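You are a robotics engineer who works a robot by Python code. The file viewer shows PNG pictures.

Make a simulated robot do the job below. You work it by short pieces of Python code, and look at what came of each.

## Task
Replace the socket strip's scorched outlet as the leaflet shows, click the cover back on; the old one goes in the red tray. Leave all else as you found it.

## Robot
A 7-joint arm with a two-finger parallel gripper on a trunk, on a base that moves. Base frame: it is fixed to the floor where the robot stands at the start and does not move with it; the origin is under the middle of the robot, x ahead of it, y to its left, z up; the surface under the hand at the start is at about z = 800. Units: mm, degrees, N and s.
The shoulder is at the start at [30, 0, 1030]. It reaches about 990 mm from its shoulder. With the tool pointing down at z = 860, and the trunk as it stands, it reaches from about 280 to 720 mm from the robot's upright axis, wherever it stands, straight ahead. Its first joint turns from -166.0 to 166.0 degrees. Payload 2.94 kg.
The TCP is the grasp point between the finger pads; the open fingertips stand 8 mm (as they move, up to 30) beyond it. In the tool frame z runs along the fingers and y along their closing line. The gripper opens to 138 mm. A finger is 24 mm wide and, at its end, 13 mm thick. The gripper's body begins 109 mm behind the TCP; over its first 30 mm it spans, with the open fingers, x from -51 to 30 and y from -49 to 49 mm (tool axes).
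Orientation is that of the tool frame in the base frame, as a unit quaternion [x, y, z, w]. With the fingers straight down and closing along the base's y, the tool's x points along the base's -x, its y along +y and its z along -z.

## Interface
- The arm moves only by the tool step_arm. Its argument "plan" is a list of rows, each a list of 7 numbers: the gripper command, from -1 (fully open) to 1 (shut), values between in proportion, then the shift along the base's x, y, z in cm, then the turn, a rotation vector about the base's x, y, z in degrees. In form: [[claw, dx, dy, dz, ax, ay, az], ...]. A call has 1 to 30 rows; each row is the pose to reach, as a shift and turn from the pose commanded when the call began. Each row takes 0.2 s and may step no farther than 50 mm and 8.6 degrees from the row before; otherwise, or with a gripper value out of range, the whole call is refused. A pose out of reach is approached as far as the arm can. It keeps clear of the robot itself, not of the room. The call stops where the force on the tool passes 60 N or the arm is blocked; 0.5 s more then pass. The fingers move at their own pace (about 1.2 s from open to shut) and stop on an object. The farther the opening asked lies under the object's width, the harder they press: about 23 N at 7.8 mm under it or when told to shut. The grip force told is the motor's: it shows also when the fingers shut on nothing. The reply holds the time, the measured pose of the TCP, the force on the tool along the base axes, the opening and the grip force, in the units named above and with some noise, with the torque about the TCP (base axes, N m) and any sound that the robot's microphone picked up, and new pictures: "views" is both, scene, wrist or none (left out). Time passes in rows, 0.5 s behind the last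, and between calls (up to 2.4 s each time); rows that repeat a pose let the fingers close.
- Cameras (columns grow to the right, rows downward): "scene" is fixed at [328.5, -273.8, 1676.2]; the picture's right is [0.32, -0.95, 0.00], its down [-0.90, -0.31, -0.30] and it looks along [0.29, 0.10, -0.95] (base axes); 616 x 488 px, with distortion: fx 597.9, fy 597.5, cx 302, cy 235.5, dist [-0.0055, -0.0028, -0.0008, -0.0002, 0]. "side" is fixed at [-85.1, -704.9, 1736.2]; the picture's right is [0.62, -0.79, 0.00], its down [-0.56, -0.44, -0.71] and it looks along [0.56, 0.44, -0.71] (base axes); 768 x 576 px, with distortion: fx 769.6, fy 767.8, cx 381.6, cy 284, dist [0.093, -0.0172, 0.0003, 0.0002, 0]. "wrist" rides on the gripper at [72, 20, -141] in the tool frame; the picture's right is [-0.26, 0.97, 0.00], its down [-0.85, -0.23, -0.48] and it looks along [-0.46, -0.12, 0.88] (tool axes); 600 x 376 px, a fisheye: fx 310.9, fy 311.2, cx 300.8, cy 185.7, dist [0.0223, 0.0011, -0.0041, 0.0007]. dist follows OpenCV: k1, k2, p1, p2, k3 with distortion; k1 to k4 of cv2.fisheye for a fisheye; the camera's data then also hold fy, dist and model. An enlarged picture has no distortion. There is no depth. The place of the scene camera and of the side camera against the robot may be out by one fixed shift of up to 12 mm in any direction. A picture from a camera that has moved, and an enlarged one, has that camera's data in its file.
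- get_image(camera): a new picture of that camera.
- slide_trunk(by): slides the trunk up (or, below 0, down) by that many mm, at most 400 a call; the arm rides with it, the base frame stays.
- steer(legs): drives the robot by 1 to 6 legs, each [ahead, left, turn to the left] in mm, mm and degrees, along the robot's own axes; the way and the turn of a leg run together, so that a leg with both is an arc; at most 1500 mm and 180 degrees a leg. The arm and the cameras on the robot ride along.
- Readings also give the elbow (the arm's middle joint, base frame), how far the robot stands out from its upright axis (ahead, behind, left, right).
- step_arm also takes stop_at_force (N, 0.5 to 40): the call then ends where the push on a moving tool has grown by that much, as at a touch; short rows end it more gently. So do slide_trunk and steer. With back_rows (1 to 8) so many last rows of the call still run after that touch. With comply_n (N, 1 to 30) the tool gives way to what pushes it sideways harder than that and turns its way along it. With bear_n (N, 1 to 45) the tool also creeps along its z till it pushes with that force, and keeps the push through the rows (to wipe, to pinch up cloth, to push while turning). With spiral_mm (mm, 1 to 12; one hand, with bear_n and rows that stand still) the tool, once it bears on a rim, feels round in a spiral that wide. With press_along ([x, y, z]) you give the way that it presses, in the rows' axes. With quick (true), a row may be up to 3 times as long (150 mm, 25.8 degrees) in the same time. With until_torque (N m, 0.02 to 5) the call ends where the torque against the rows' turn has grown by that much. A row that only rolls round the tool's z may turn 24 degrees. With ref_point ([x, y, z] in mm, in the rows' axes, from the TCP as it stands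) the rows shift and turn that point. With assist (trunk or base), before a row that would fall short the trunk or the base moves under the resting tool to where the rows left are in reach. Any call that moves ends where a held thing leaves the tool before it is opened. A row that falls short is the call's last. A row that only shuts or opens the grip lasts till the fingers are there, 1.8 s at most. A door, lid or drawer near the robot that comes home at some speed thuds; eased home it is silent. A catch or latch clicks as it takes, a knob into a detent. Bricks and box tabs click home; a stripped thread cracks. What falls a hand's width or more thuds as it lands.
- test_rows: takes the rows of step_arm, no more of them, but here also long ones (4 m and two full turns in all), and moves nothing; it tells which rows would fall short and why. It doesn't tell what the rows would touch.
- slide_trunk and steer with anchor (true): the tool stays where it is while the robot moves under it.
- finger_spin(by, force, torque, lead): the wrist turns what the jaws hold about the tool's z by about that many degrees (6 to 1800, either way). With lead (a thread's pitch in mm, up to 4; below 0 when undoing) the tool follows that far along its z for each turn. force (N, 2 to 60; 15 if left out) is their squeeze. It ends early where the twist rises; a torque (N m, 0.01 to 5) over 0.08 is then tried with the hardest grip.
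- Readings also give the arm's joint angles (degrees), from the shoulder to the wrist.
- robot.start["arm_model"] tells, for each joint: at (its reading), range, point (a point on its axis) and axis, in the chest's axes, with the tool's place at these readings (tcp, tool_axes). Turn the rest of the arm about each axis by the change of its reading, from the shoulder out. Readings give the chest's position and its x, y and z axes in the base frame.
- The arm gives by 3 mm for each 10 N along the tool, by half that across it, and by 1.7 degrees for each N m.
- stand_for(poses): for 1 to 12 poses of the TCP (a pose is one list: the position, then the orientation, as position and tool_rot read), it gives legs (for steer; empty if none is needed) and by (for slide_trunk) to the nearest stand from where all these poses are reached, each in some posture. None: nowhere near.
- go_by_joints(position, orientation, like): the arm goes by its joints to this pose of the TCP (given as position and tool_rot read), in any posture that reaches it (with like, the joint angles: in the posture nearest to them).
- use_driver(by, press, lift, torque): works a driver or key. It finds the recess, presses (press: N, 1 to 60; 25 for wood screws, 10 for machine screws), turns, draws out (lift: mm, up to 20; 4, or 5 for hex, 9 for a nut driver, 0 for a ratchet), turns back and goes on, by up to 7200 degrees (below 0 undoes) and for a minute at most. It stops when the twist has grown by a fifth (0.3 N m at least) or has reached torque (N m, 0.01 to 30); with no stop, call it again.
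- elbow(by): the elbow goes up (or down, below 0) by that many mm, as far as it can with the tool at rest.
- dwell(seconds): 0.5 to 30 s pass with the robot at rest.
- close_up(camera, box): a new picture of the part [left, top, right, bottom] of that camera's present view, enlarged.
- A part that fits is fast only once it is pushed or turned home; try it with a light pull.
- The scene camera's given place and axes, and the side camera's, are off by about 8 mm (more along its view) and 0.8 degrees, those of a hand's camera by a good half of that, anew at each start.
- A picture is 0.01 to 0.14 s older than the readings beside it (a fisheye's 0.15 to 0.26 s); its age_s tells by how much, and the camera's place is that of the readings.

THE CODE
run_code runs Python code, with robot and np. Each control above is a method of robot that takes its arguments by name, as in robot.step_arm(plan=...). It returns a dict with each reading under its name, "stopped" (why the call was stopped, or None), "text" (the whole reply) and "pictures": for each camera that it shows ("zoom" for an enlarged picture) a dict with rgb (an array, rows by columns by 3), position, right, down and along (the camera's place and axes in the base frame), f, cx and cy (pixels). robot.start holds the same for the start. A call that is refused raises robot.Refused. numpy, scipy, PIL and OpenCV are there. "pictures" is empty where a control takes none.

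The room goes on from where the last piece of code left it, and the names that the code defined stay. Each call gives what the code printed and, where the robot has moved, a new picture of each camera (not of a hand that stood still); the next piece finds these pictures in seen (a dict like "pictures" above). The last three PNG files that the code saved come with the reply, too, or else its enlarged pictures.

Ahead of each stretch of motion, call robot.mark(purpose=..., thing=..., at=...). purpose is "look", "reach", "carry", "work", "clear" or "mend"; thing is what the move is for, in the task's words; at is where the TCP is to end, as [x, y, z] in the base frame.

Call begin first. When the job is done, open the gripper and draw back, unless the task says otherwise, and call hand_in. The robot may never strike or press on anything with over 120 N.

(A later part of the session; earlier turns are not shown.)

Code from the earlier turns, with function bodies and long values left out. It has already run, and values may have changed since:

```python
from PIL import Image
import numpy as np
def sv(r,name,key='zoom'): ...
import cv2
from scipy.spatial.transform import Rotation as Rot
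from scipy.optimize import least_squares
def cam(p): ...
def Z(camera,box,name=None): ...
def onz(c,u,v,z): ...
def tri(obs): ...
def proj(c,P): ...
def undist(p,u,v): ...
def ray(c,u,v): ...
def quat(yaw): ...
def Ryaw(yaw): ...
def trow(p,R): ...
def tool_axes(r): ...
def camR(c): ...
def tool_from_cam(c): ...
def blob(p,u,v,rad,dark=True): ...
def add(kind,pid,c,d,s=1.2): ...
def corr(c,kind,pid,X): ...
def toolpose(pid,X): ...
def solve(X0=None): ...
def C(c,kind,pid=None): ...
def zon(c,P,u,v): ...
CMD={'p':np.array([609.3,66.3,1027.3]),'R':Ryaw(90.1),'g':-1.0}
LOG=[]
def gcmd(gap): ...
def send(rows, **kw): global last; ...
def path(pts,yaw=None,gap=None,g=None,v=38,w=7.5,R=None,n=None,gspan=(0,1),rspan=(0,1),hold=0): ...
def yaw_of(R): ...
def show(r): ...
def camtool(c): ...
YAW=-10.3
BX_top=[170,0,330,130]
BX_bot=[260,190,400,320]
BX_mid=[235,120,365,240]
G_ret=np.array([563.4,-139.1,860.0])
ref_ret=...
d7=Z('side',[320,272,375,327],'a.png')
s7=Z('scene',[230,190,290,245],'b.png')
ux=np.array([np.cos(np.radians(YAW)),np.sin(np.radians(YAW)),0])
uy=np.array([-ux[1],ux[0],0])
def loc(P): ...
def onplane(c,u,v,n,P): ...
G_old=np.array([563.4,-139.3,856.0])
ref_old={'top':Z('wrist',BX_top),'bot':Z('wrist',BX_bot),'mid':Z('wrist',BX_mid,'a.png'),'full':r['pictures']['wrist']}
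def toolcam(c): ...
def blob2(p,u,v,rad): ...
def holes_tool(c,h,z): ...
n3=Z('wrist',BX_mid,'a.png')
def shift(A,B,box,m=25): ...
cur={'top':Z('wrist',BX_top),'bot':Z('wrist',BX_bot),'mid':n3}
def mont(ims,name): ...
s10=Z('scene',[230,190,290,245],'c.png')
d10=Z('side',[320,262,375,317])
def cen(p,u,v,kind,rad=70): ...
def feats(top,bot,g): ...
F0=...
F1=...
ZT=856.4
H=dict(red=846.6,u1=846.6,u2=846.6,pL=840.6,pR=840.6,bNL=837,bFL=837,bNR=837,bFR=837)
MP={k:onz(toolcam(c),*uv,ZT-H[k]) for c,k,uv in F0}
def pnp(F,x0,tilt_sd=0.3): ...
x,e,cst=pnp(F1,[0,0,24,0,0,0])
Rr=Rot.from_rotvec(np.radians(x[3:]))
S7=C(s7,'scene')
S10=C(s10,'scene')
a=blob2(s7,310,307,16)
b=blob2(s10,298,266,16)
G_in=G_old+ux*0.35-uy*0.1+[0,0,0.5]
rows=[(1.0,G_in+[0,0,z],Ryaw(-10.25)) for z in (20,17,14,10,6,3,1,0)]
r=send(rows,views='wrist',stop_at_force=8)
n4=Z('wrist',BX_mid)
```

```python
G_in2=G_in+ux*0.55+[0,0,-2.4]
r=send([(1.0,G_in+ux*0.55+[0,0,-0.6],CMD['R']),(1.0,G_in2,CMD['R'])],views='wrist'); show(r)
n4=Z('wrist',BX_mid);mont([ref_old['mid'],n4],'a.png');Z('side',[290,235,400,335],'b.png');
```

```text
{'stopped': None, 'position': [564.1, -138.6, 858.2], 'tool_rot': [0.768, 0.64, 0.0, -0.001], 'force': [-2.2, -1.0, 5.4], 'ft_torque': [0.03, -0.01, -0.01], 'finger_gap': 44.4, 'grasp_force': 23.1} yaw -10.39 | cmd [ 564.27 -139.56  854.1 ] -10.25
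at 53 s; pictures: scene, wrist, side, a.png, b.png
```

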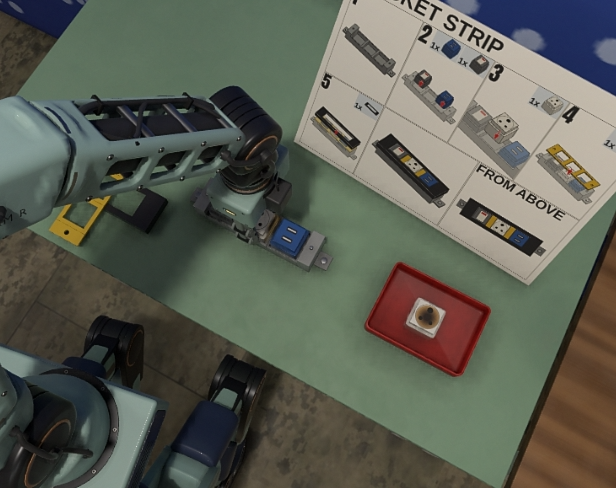

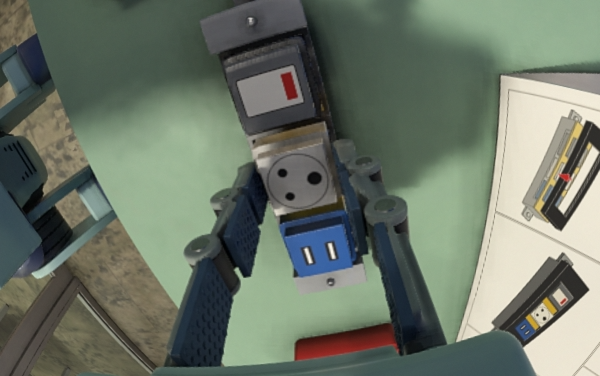

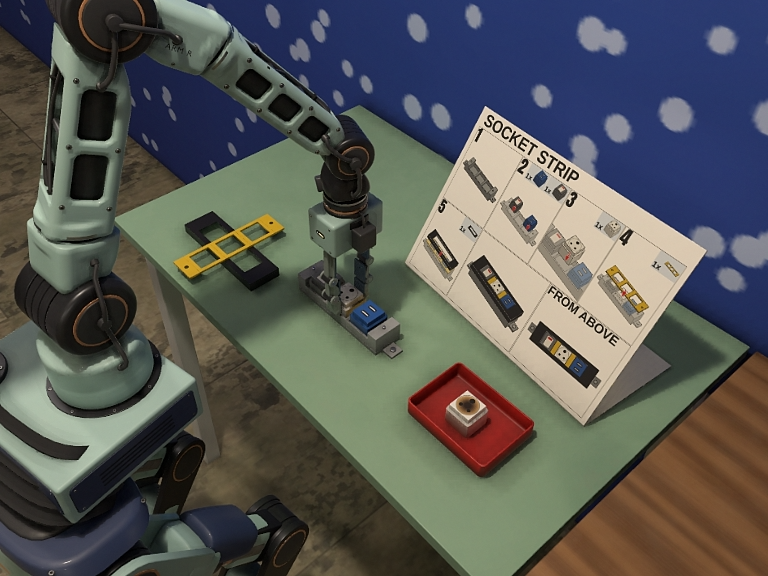

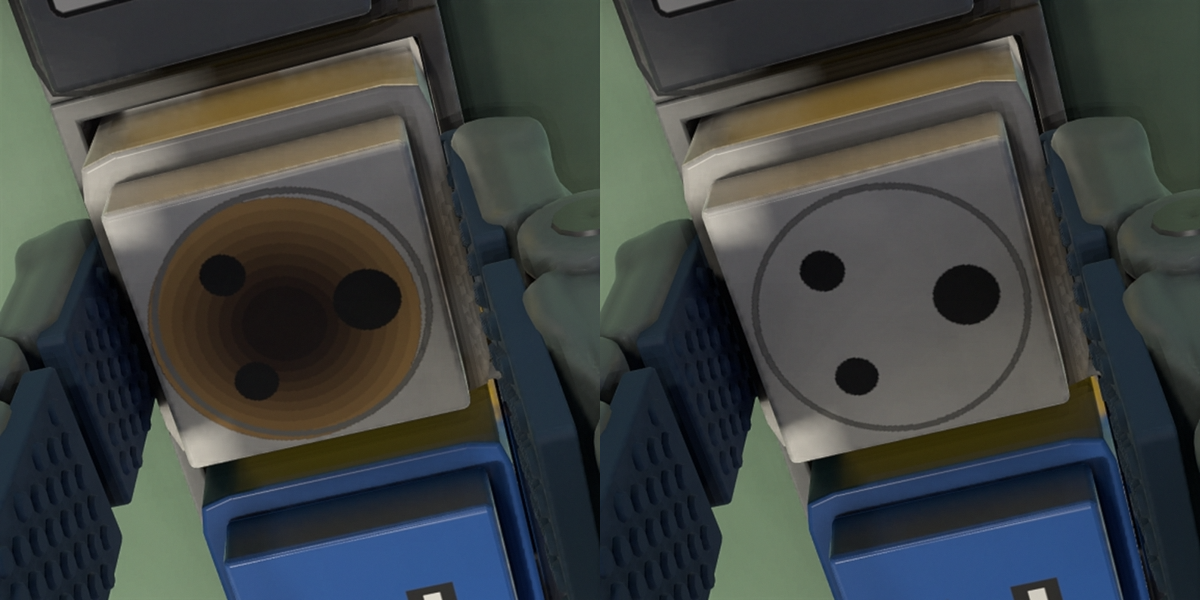

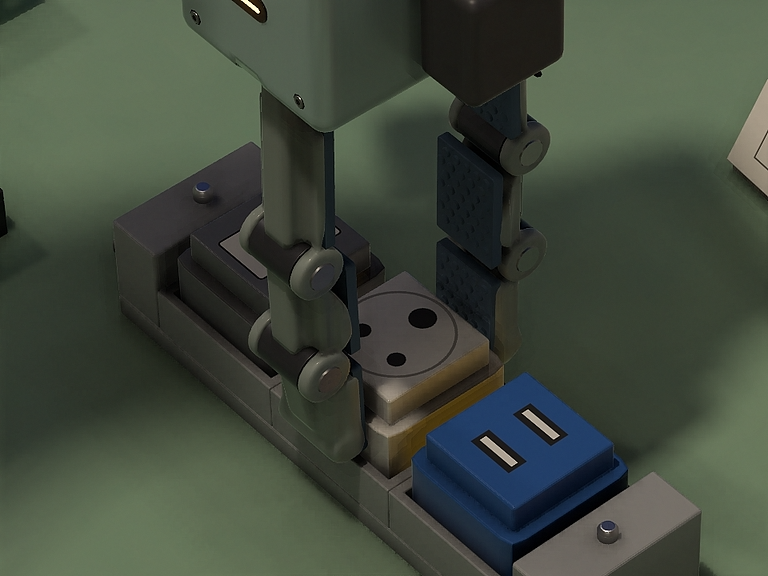

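```python
robot.mark(purpose='clear',thing='new outlet',at=(G_in+[0,0,30]).tolist())
r=send([(gcmd(56),G_in2+[0,0,1.0],CMD['R'])])
G_r2=np.array([548,115,838.7])
robot.mark(purpose='reach',thing='yellow retainer',at=G_r2.tolist())
rows=path([G_in2+[0,0,32],[561,-100,900],[550,85,885],G_r2+[0,0,26],G_r2],yaw=79.7,gap=62,v=32,w=7.8,gspan=(0.3,0.7),rspan=(0.1,0.88))
rows+=[(1.0,G_r2,Ryaw(79.7))]*2
r=send(rows,views='wrist'); show(r)
cur={'top':Z('wrist',BX_top),'bot':Z('wrist',BX_bot)}
mont([ref_ret['up_top'],cur['top']],'a.png');mont([ref_ret['up_bot'],cur['bot']],'b.png')
d11=Z('side',[320,272,375,327]);s11=Z('scene',[230,190,290,245]);mont([s7,s11],'c.png')
```

```text
{'stopped': None, 'position': [548.5, 116.1, 840.6], 'tool_rot': [0.09, 0.996, 0.0, 0.0], 'force': [-0.3, 0.9, -0.1], 'ft_torque': [0.04, 0.0, 0.0], 'finger_gap': 51.6, 'grasp_force': 23.5} yaw 79.67 | cmd [548.  115.  838.7] 79.70
['mean force: [-0.06, -0.29, 0.1]']
at 59 s; pictures: scene, wrist, side, a.png, b.png, c.png
```

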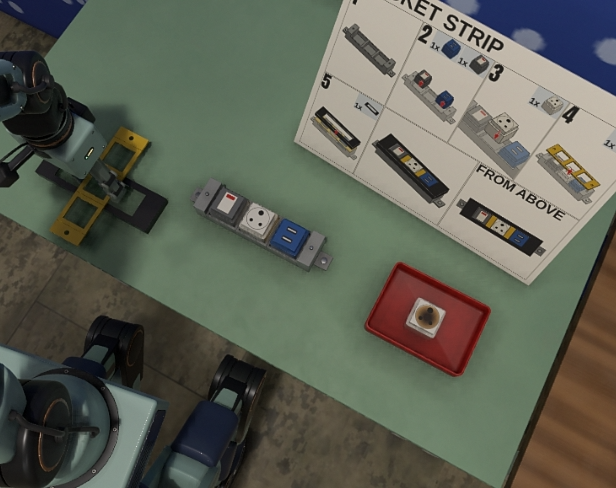

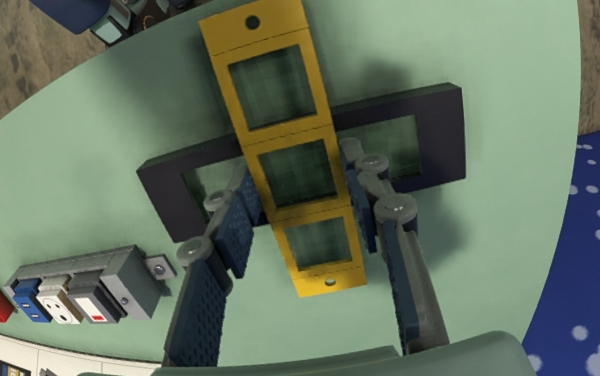

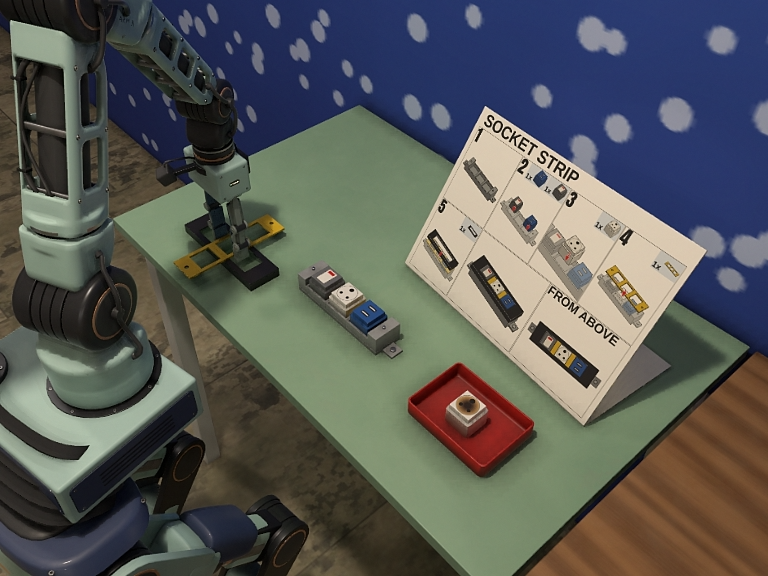

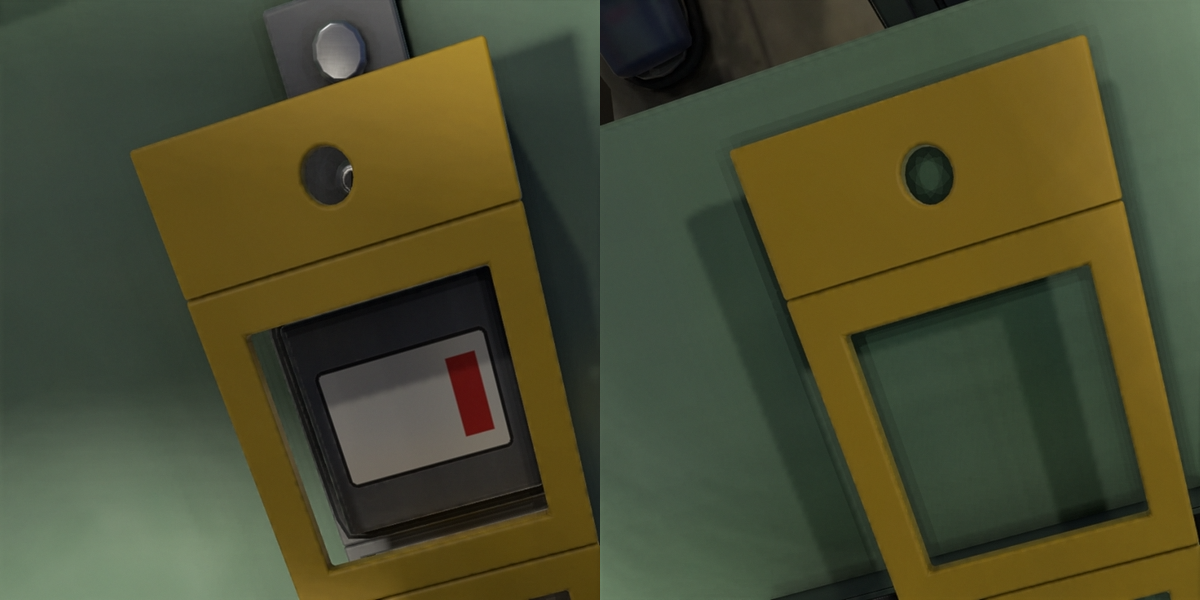

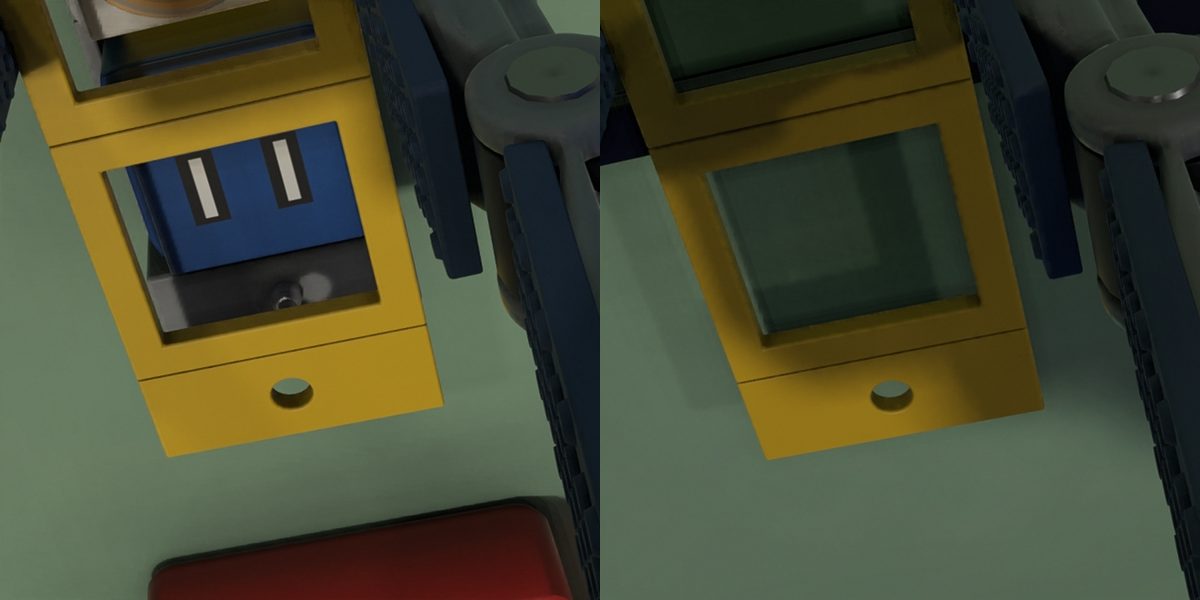

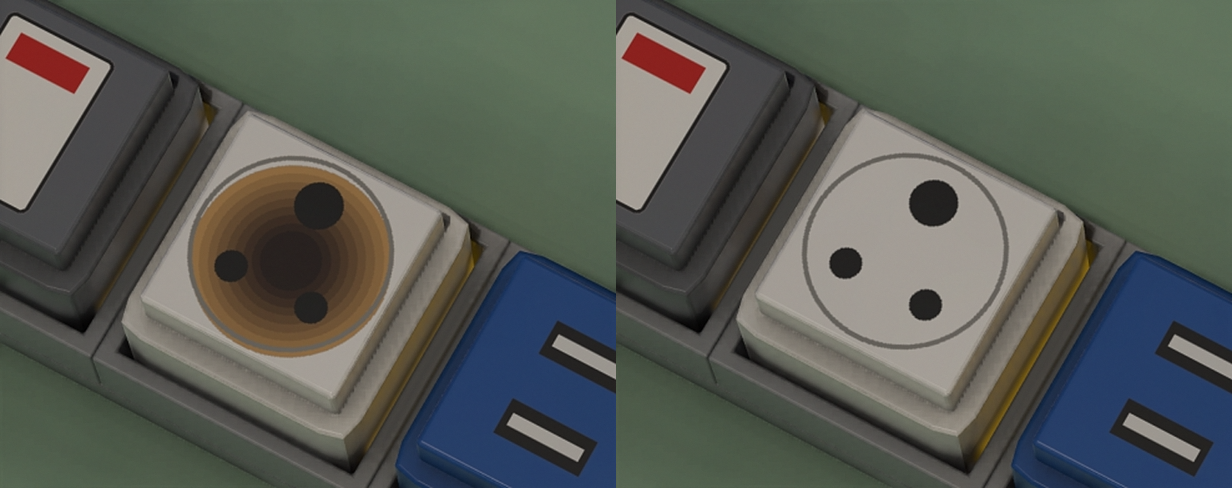

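```python
robot.mark(purpose='carry',thing='yellow retainer',at=G_ret.tolist())
rows=path([G_r2+[0,0,28],[550,85,888],[560,-95,900],G_ret+[0,0,30],G_ret+[0,0,16]],yaw=YAW,v=30,w=7.8,rspan=(0.1,0.85))
r=send(rows,views='wrist'); show(r)
cur={'top':Z('wrist',BX_top),'bot':Z('wrist',BX_bot)}
mont([ref_ret['top'],cur['top']],'a.png');mont([ref_ret['bot'],cur['bot']],'b.png');Z('side',[280,225,420,365],'c.png');
```

```text
{'stopped': None, 'position': [564.5, -138.3, 876.9], 'tool_rot': [0.767, 0.641, 0.001, 0.0], 'force': [-0.6, -0.6, -0.8], 'ft_torque': [-0.02, -0.01, -0.01], 'finger_gap': 51.6, 'grasp_force': 23.4} yaw -10.23 | cmd [ 563.4 -139.1  876. ] -10.30
at 63 s; pictures: scene, wrist, side, a.png, b.png, c.png
```

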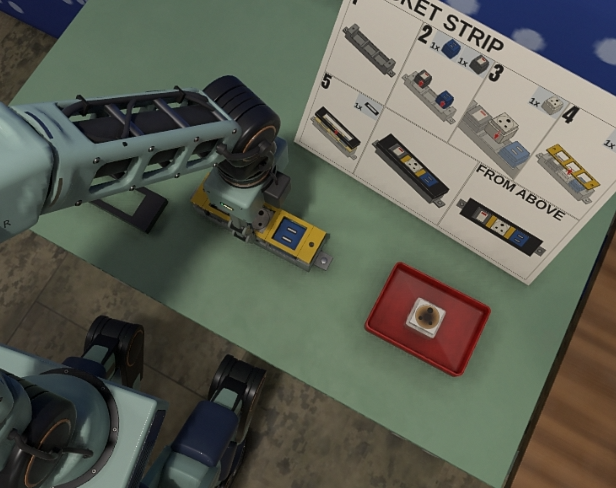

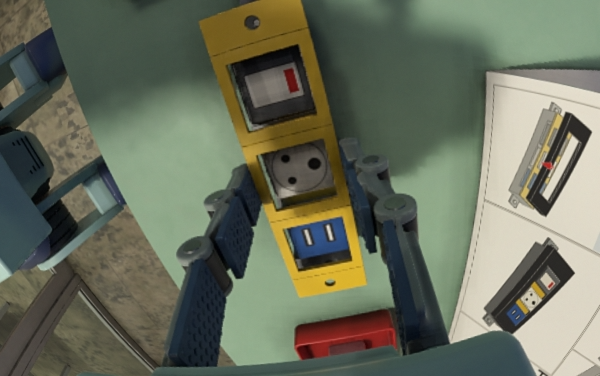

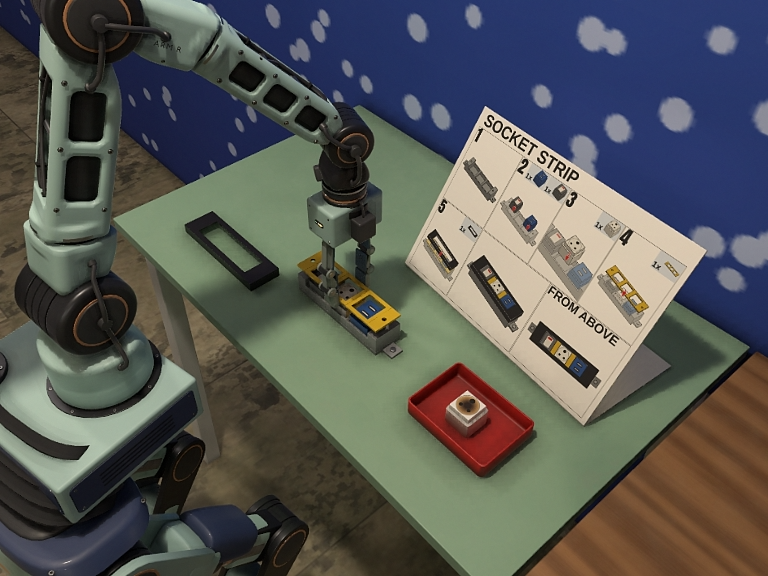

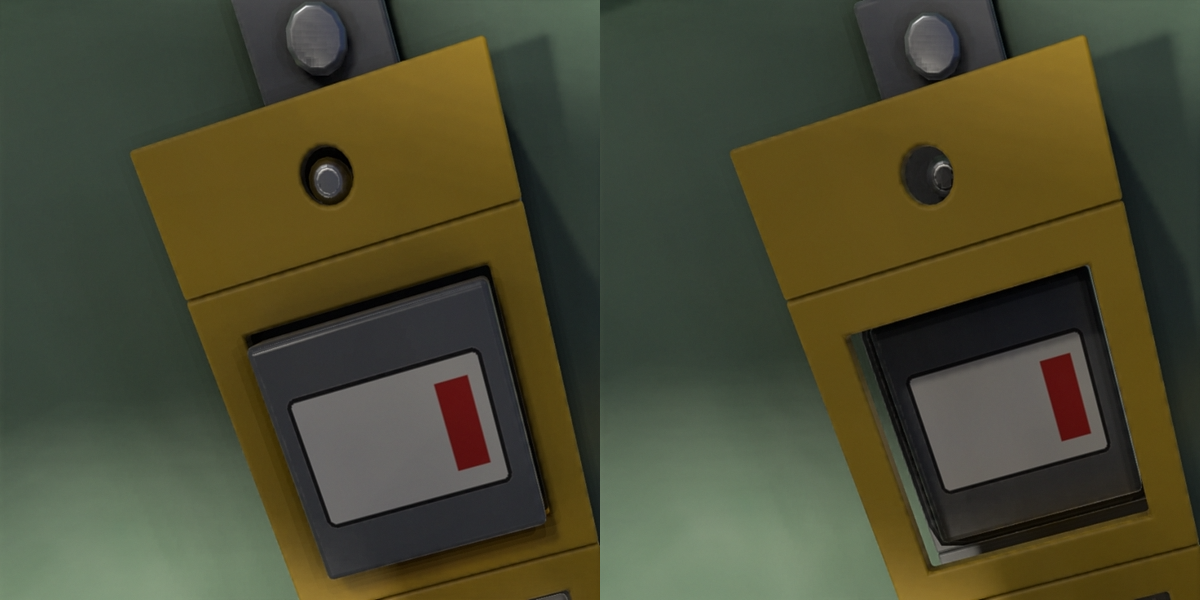

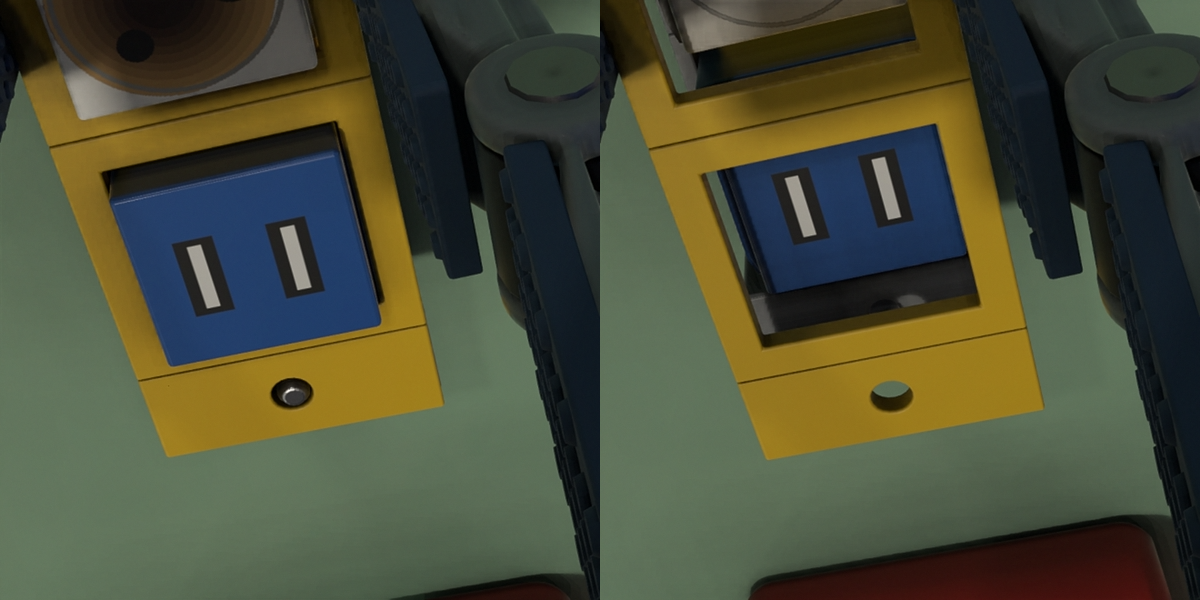

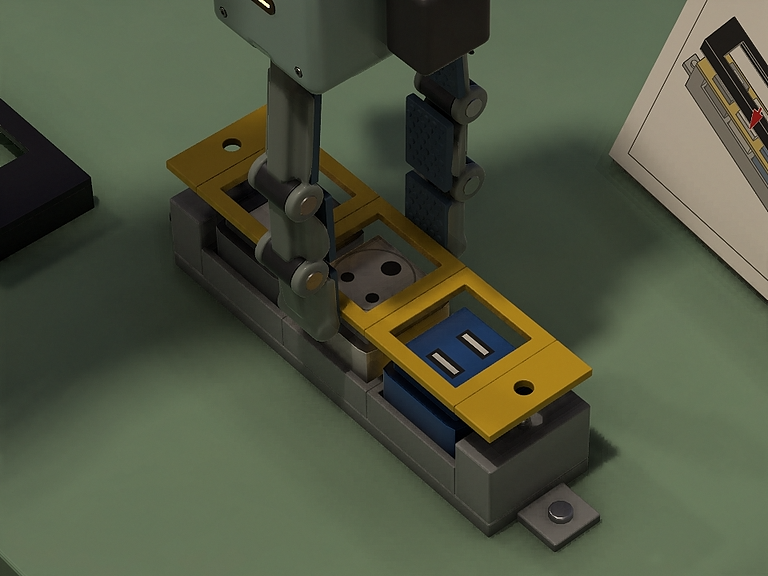

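```python
Fa=feats(ref_ret['top'],ref_ret['bot'],dict(red=(462,423),u1=(296,257),u2=(204,276),pL=(327,180.5),pR=(292.5,397)))
Fb=feats(cur['top'],cur['bot'],dict(red=(465,397),u1=(286,187),u2=(200,205),pL=(342.5,176)))
xa,e,c_=pnp(Fa,[0,0,4,0,0,0]);print(xa,e,c_)
xb,e,c_=pnp(Fb,[0,0,20,0,0,0]);print(xb,e,c_)
def to_ref(x,p): return Rot.from_rotvec(np.radians(x[3:])).inv().apply(np.array(p)-x[:3])
def ret_pts(top,bot,uv,z):
    return [onz(toolcam(c),*q,z) for c,q in zip((top,top,bot,bot),uv)]
za=16.6+xa[2]
Ra=ret_pts(ref_ret['top'],ref_ret['bot'],[(130,152),(484,36),(167,458),(444,406)],za)
print('size',np.linalg.norm(Ra[0]-Ra[1]),np.linalg.norm(Ra[2]-Ra[3]),np.linalg.norm(Ra[0]-Ra[2]))
print('before',[to_ref(xa,p) for p in Ra],np.mean([to_ref(xa,p) for p in Ra],0))
for dz in (0,-0.5):
    Rb=ret_pts(cur['top'],cur['bot'],[(129.5,151),(486,35),(166,461),(444,409)],za+dz)
    print('size',np.linalg.norm(Rb[0]-Rb[1]),np.linalg.norm(Rb[2]-Rb[3]),np.linalg.norm(Rb[0]-Rb[2]))
    print('now',[to_ref(xb,p) for p in Rb],np.mean([to_ref(xb,p) for p in Rb],0))
print('pins',MP['pL'],MP['pR'],'blocks',np.mean([MP[k] for k in('bNL','bFL','bNR','bFR')],0))
```

```text
[-1.82  0.37  4.18  0.11  0.02 -0.24] [0.06 0.06 0.2  0.25 0.15 0.04] 4.210688776670167
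[-0.67  0.47 21.1   0.   -0.01 -0.19] [0.07 0.06 0.24 0.26 0.19 0.04] 0.9537490256596788
size 51.79108653724798 51.765449987926154 196.4277782685399
before [array([ 99.94, -26.22,  16.68]), array([99.8 , 25.57, 16.58]), array([-96.48, -26.59,  16.62]), array([-96.37,  25.17,  16.52])] [ 1.72 -0.52 16.6 ]
size 52.09624668716212 52.03332488058757 197.2719380353458
now [array([ 98.9 , -26.46,  -0.34]), array([98.7 , 25.64, -0.34]), array([-98.37, -27.04,  -0.3 ]), array([-98.24,  24.99,  -0.31])] [ 0.25 -0.72 -0.32]
size 51.9339532796936 51.871227490971435 196.65738445312846
now [array([ 98.83, -26.31,  -0.84]), array([98.64, 25.63, -0.84]), array([-97.82, -26.89,  -0.8 ]), array([-97.69,  24.98,  -0.81])] [ 0.49 -0.65 -0.82]
pins [89.37 -0.33 15.8 ] [-86.59  -0.17  15.8 ] blocks [ 1.71 -0.08 19.4 ]
at 63 s; pictures: none, as the robot has not moved
```

```python
G_r3=G_ret+uy*1.0+ux*0.35+[0,0,-1.3]
robot.mark(purpose='work',thing='yellow retainer',at=G_r3.tolist())
rows=[(1.0,G_r3+[0,0,z],Ryaw(-10.15)) for z in (14,11,8,5,2.5,1,0)]
r=send(rows,views='wrist',stop_at_force=6); show(r)
cur={'top':Z('wrist',BX_top),'bot':Z('wrist',BX_bot)}
mont([ref_ret['top'],cur['top']],'a.png');mont([ref_ret['bot'],cur['bot']],'b.png');Z('side',[280,235,420,365],'c.png');
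```

```text
{'stopped': "stopped in row 5: the force on the tool changed by as much as was asked; the commanded pose now lies on the row's line, as far along as the tool got", 'position': [565.3, -136.6, 868.8], 'tool_rot': [0.767, 0.641, 0.001, 0.0], 'force': [0.0, 0.4, 0.0], 'ft_torque': [-0.02, 0.02, 0.0], 'finger_gap': 51.6, 'grasp_force': 23.1} yaw -10.23 | cmd [ 565.3 -136.6  868.8] -10.23
["stopped in row 5: the force on the tool changed by as much as was asked; the commanded pose now lies on the row's line, as far along as the tool got"]
at 64 s; pictures: scene, wrist, side, a.png, b.png, c.png
```

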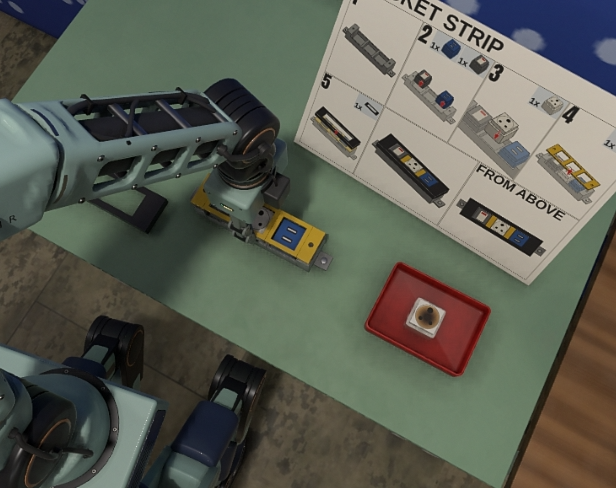

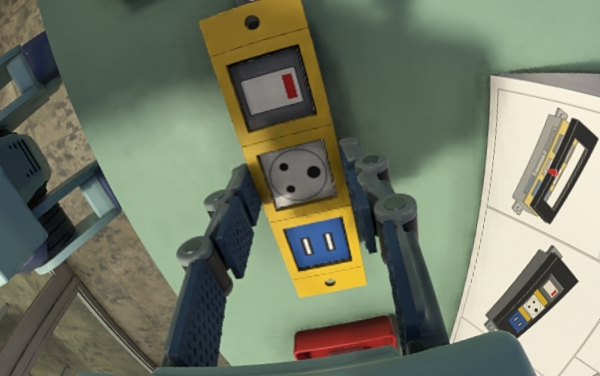

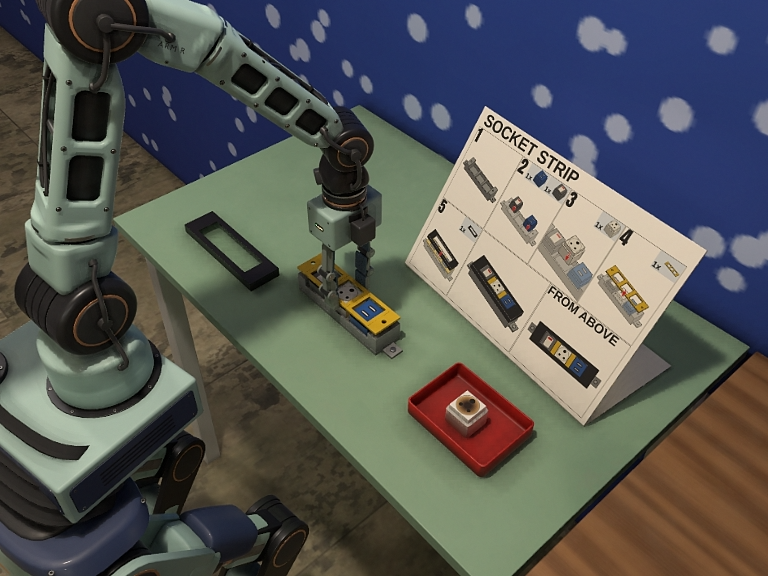

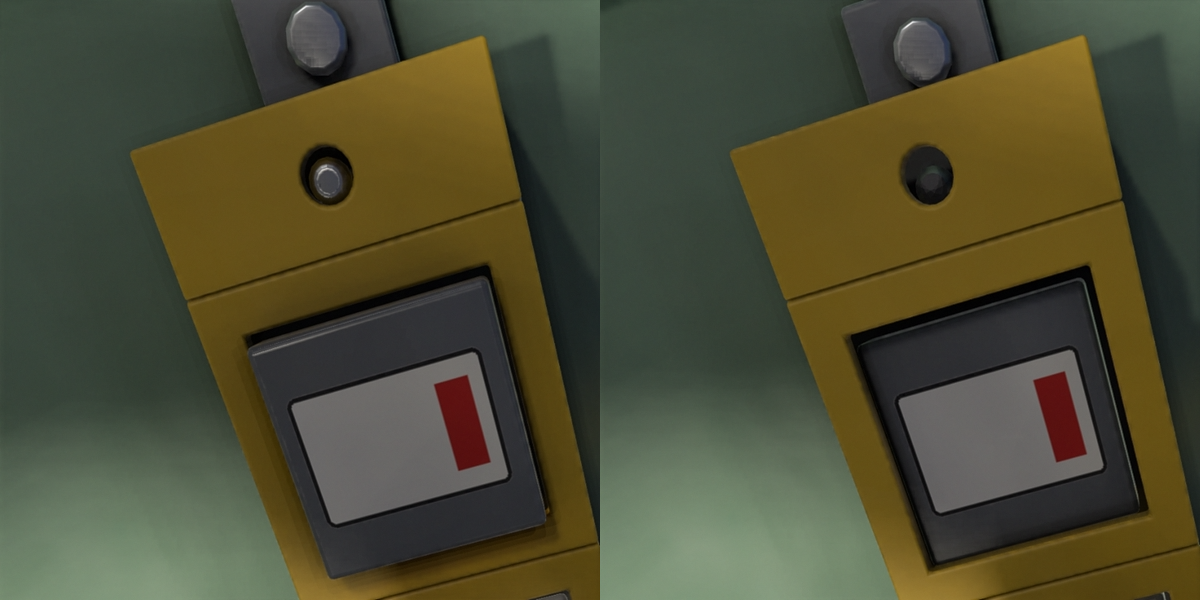

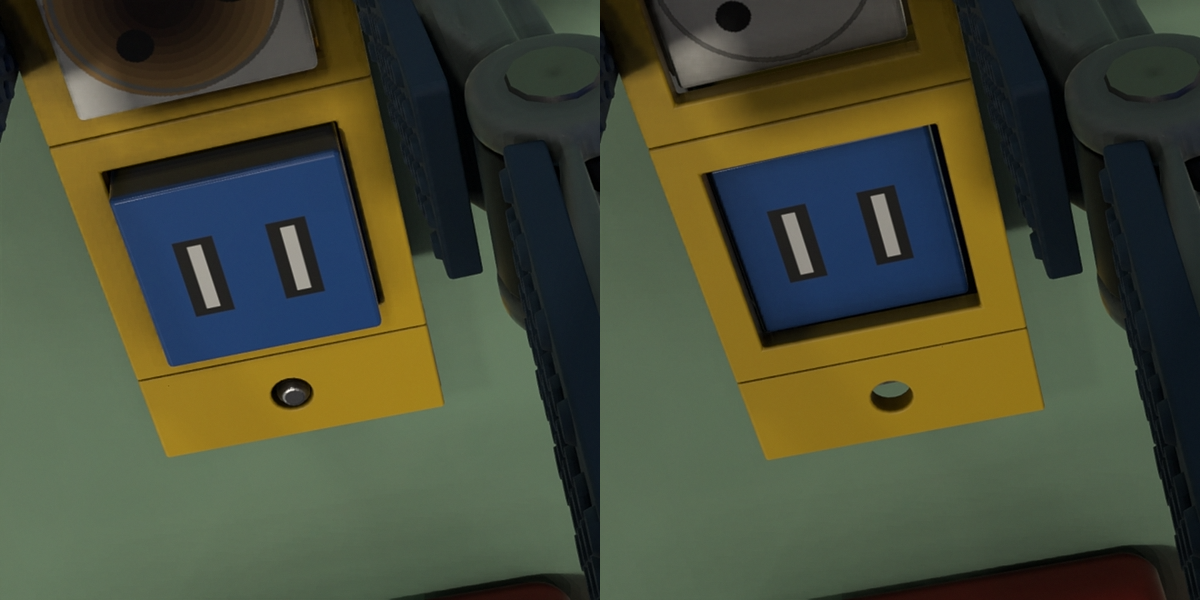

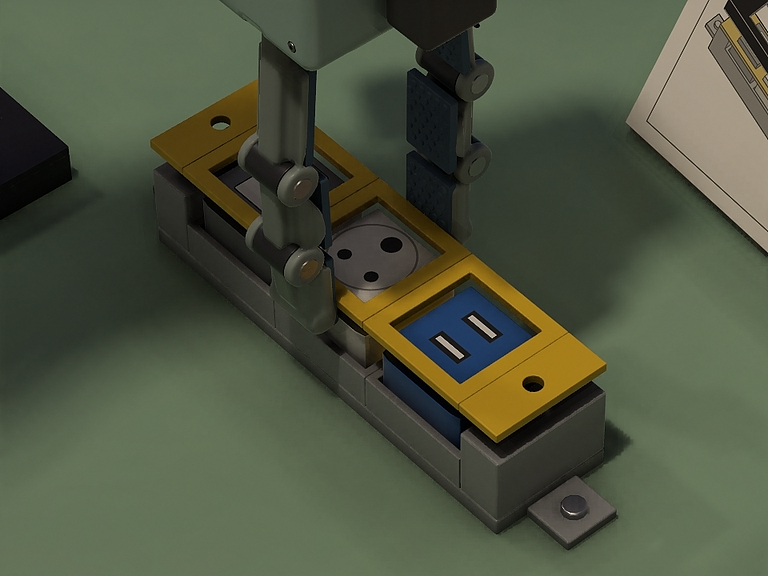

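```python
wA=Z('wrist',[215,35,330,140],'a.png');wB=Z('wrist',[245,125,350,220],'b.png');wC=Z('wrist',[275,205,365,285],'c.png')
Fc=feats(cur['top'],cur['bot'],dict(red=(460,417),u1=(285,226),u2=(197,243)))+[(cur['top'],'pL',(329,180))]
xc,e,c_=pnp(Fc,[0,0,13,0,0,0]);print(xc,e,c_)
Rc=ret_pts(cur['top'],cur['bot'],[(129.5,151),(486,35),(166,461),(444,409)],za-0.6)
print('now',[to_ref(xc,p) for p in Rc],np.mean([to_ref(xc,p) for p in Rc],0))
```

```text
[-1.97 -0.45 11.78 -0.06  1.   -0.11] [0.06 0.06 0.23 0.26 0.18 0.04] 8.853158070597747
now [array([ 99.92, -25.51,  10.11]), array([99.8 , 26.39, 10.17]), array([-96.58, -25.8 ,   6.68]), array([-96.37,  26.04,   6.74])] [1.69 0.28 8.43]
at 64 s; pictures: a.png, b.png, c.png
```

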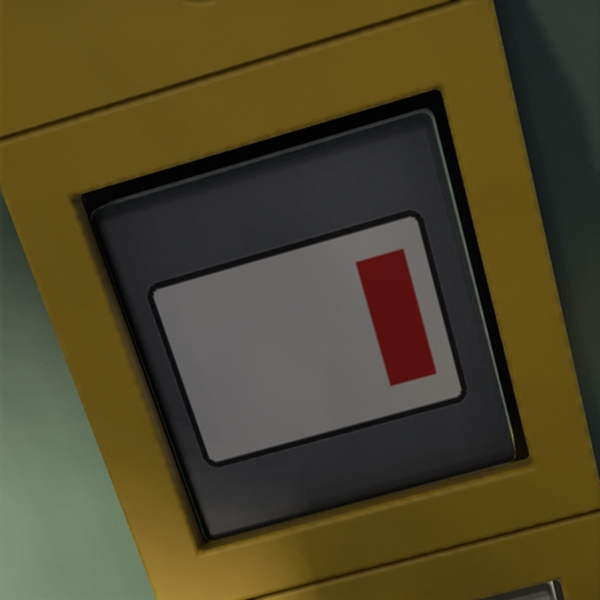

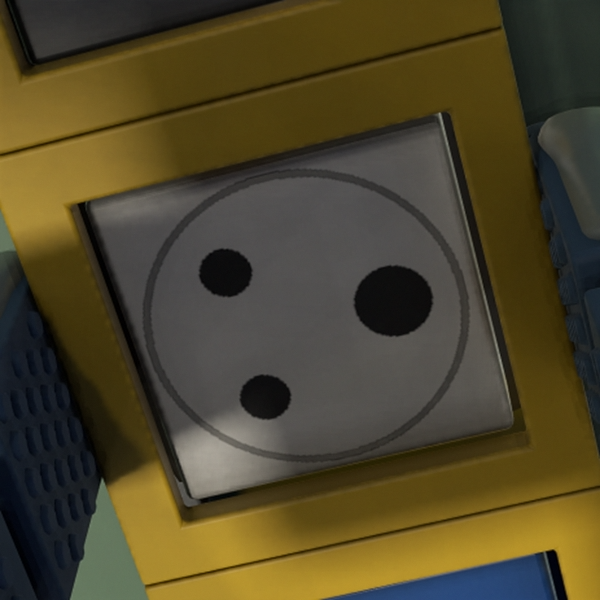

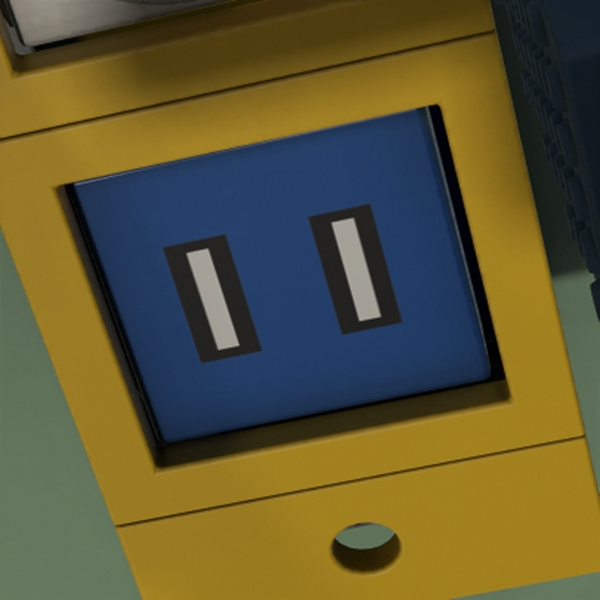

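```python
def edge_fit(p,a,b,w=7,pol=None,ch=None,tr=(0.12,0.88)):
    im=np.asarray(p['rgb']).astype('f4'); im=im.sum(2) if ch is None else im@np.array(ch,'f4'); im=cv2.GaussianBlur(im,(0,0),1.0)
    a=np.array(a,float);b=np.array(b,float);d=(b-a)/np.linalg.norm(b-a);n=np.array([-d[1],d[0]]);pts=[]
    ss=np.arange(-w,w+.01,0.25)
    for t in np.linspace(*tr,30):
        q=a+(b-a)*t+ss[:,None]*n;pr=cv2.remap(im,q[None,:,0].astype('f4'),q[None,:,1].astype('f4'),cv2.INTER_LINEAR)[0];g=np.gradient(pr)
        i=np.argmax(np.abs(g) if pol is None else g*pol);pts.append(q[i])
    return np.array(pts)
zt=za-0.6
for nm,c,co in (('A',wA,[(81,193),(442,89),(530,460),(200,550)]),('B',wB,[(70,205),(450,110),(529,443),(183,521)]),('C',wC,[(56,185),(440,103),(511,400),(155,468)])):
    P=np.array([onz(toolcam(c),*q,zt) for q in co]);print(nm,P[:,:2].tolist() and P[:,:2].round(1).tolist(),P.mean(0))
for zm in (23.2,24):
    print('zm',zm)
    print(' rocker',np.mean([onz(toolcam(wA),*q,zm-0.3) for q in((148,286),(420,208),(467,399),(210,468))],0),' top corners',[onz(toolcam(wA),*q,zm)[:2] for q in((89,209),(435,106))])
    hh=[blob2(wB,*q) for q in((393,300,37),(225,272,25),(265,397,24))];print(' outlet',holes_tool(wB,hh,zm-0.3))
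    print(' usb',np.mean([onz(toolcam(wC),*cen(wC,*q,'w'),zm-0.3) for q in((357,270),(212,300))],0),[onz(toolcam(wC),*q,zm)[:2] for q in((72,183),(428,107))])
# plate thickness from the far wall of window C
print([zon(toolcam(wC),onz(toolcam(wC),*a,zt),*b) for a,b in(((511,400),(506,379)),((155,468),(160,445)))])
```

```text
A [[71.4, -18.5], [71.1, 19.2], [33.4, 19.0], [32.9, -19.4]] [52.19  0.07 20.18]
B [[19.2, -19.4], [19.2, 19.2], [-19.0, 19.1], [-19.1, -19.4]] [ 0.06 -0.11 20.18]
C [[-32.8, -19.3], [-32.9, 19.2], [-71.3, 19.1], [-71.1, -19.5]] [-52.02  -0.12  20.18]
zm 23.2
 rocker [50.93 -0.92 22.9 ]  top corners [array([ 69.62, -19.07]), array([69.74, 18.03])]
 outlet (array([-0.41, -1.75, 22.9 ]), np.float64(15.888607708178679), np.float64(15.0199807097285), np.float64(89.82921955847995), np.float64(-0.009747272305017665))
 usb [-52.54  -0.78  22.9 ] [array([-35.04, -18.44]), array([-35.09,  17.88])]
zm 24
 rocker [50.8  -1.03 23.7 ]  top corners [array([ 69.59, -19.27]), array([69.71, 18.01])]
 outlet (array([-0.79, -1.87, 23.7 ]), np.float64(15.966769085347066), np.float64(15.093869020074942), np.float64(89.82921955847993), np.float64(-0.009747272305024954))
 usb [-53.17  -0.9   23.7 ] [array([-35.58, -18.64]), array([-35.63,  17.86])]
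[(np.float64(23.4), array([ 0.6, -0.1])), (np.float64(23.7), array([-4.6, -0.1]))]
at 64 s; pictures: none, as the robot has not moved
```

```python
CMD.update(p=np.array([G_r3[0],G_r3[1],867.0]),R=Ryaw(-10.15))
q=CMD['p']-uy*0.95-ux*0.7
robot.mark(purpose='work',thing='yellow retainer',at=[float(q[0]),float(q[1]),858.5])
rows=[(1.0,q+[0,0,z],Ryaw(-10.15)) for z in (0,-1.2,-2.5)]
r=send(rows,views='wrist'); show(r)
wA=Z('wrist',[215,35,330,140],'a.png');wB=Z('wrist',[245,125,350,220],'b.png');wC=Z('wrist',[275,205,365,285],'c.png')
```

```text
{'stopped': None, 'position': [563.1, -139.2, 870.9], 'tool_rot': [0.767, 0.641, 0.002, 0.002], 'force': [0.5, 1.9, 4.8], 'ft_torque': [0.0, -0.16, -0.02], 'finger_gap': 51.6, 'grasp_force': 22.6} yaw -10.23 | cmd [ 563.06 -138.99  864.5 ] -10.15
at 65 s; pictures: scene, wrist, side, a.png, b.png, c.png
```

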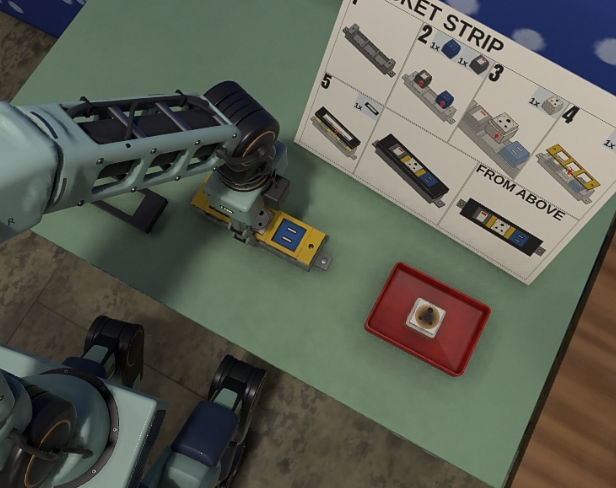

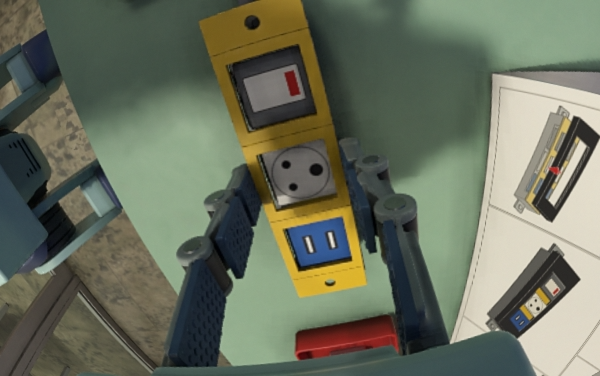

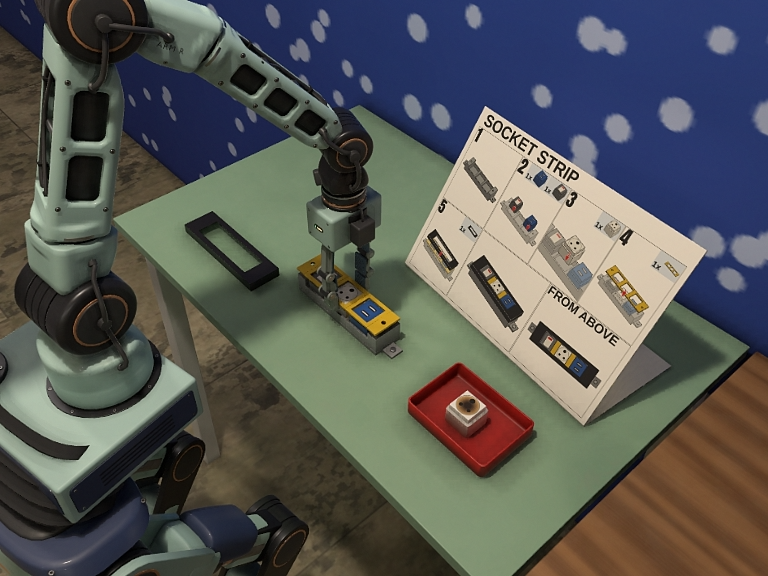

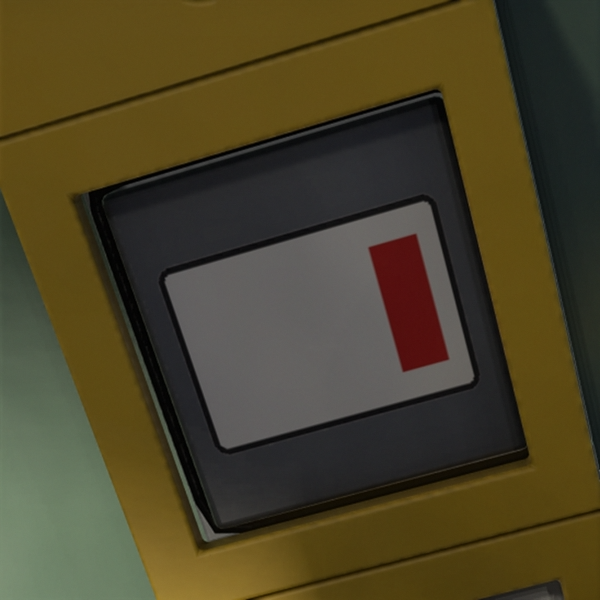

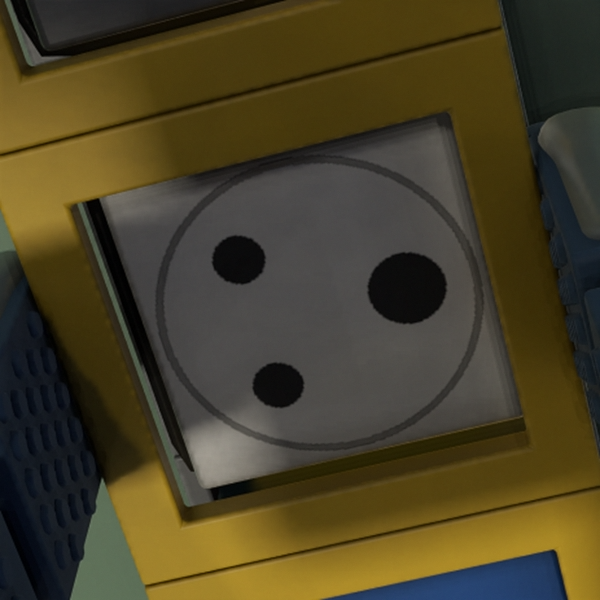

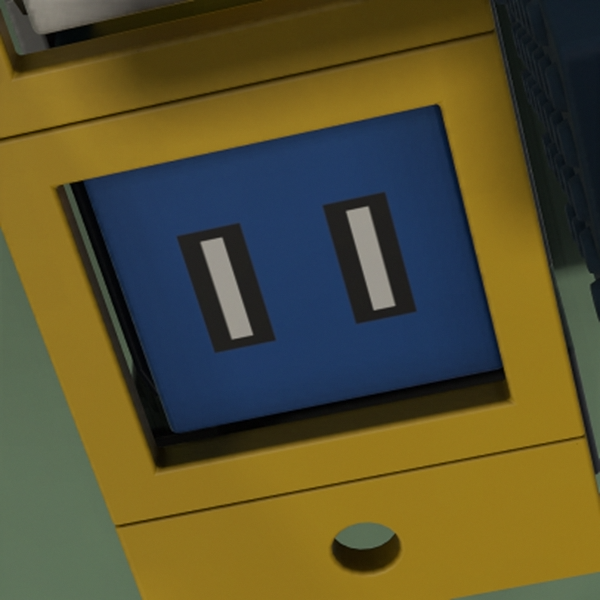

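```python
def offs(wA,wB,wC,ga,gb,gc,zm=23.3):
    hh=[blob2(wB,*q) for q in gb];o=holes_tool(wB,hh,zm-0.3)
    u=np.mean([onz(toolcam(wC),*cen(wC,*q,'w'),zm-0.3) for q in gc],0)
    a=onz(toolcam(wA),*cen(wA,*ga,'red'),zm-0.3)
    return a[:2]-[52.19,9.9],o[0][:2]-[0.06,-1.4],u[:2]-[-52.02,-0.12],o[1:3]
print(offs(wA,wB,wC,(408,303),((407,288,37),(238,259,25),(278,385,24)),((371,258),(227,288))))
print(np.mean([onz(toolcam(wA),*q,23) for q in((160,271),(433,193),(480,384),(223,454))],0)[:2]-[52.19,0])
print(camtool(wA))
for c,l in LOG[-4:]: print(c['p'],l['position'],l['joint angles'],l['chest position'])
```

```text
(array([0.11, 0.51]), array([0.53, 1.36]), array([0.43, 1.06]), (np.float64(15.910074839904249), np.float64(15.050768474741103)))
[-0.17  0.85]
(array([ 564.63, -138.22,  867.96]), np.float64(-10.37), array([ 0.31, -0.2 ]))
[548.  115.  838.7] [548.5, 116.1, 840.6] [-15.3, 13.8, 3.9, 129.5, -1.6, 36.8, 30.8] [183.5, 0.7, 1029.9]
[ 563.4 -139.1  876. ] [564.5, -138.3, 876.9] [4.7, 12.7, -18.7, 123.6, 5.7, 44.6, 73.4] [183.5, 0.7, 1029.9]
[ 565.3 -136.6  868.8] [565.3, -136.6, 868.8] [4.7, 13.5, -18.5, 123.9, 6.2, 43.4, 73.2] [183.5, 0.7, 1029.9]
[ 563.06 -138.99  864.5 ] [563.1, -139.2, 870.9] [4.9, 13.2, -18.5, 124.3, 6.3, 43.0, 72.9] [183.3, 0.8, 1030.0]
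at 65 s; pictures: none, as the robot has not moved
```

```python
q=CMD['p']+ux*0.6+uy*0.1+[0,0,2.8]
robot.mark(purpose='mend',thing='yellow retainer',at=q.tolist())
r=send([(1.0,q,Ryaw(-10.15))],views='wrist'); show(r)
wA=Z('wrist',[215,35,330,140],'a.png');wB=Z('wrist',[245,125,350,220],'b.png');wC=Z('wrist',[275,205,365,285],'c.png')
def offs2():
    hh=[blob2(wB,*blob(wB,*q_[:2],50),q_[2]) for q_ in ((400,294,37),(232,266,25),(272,391,24))];o=holes_tool(wB,hh,23.0)
    u=np.mean([onz(toolcam(wC),*cen(wC,*q_,'w'),23.0) for q_ in ((364,264),(220,294))],0) if True else 0
    a=onz(toolcam(wA),*cen(wA,402,310,'red'),23.0)
    return a[:2]-[52.45,9.5],o[0][:2]-[0.06,-1.4],u[:2]-[-52.02,-0.12],o[1:3]
print(offs2())
```

```text
{'stopped': None, 'position': [563.1, -139.3, 871.0], 'tool_rot': [0.768, 0.64, 0.001, 0.0], 'force': [-0.7, 0.2, 0.0], 'ft_torque': [0.01, -0.01, 0.01], 'finger_gap': 51.6, 'grasp_force': 22.6} yaw -10.39 | cmd [ 563.67 -139.    867.3 ] -10.15
(array([-0.12,  0.93]), array([0.53, 1.34]), array([0.4 , 1.03]), (np.float64(15.924762096800851), np.float64(15.057352417216574)))
at 65 s; pictures: scene, wrist, side, a.png, b.png, c.png
```

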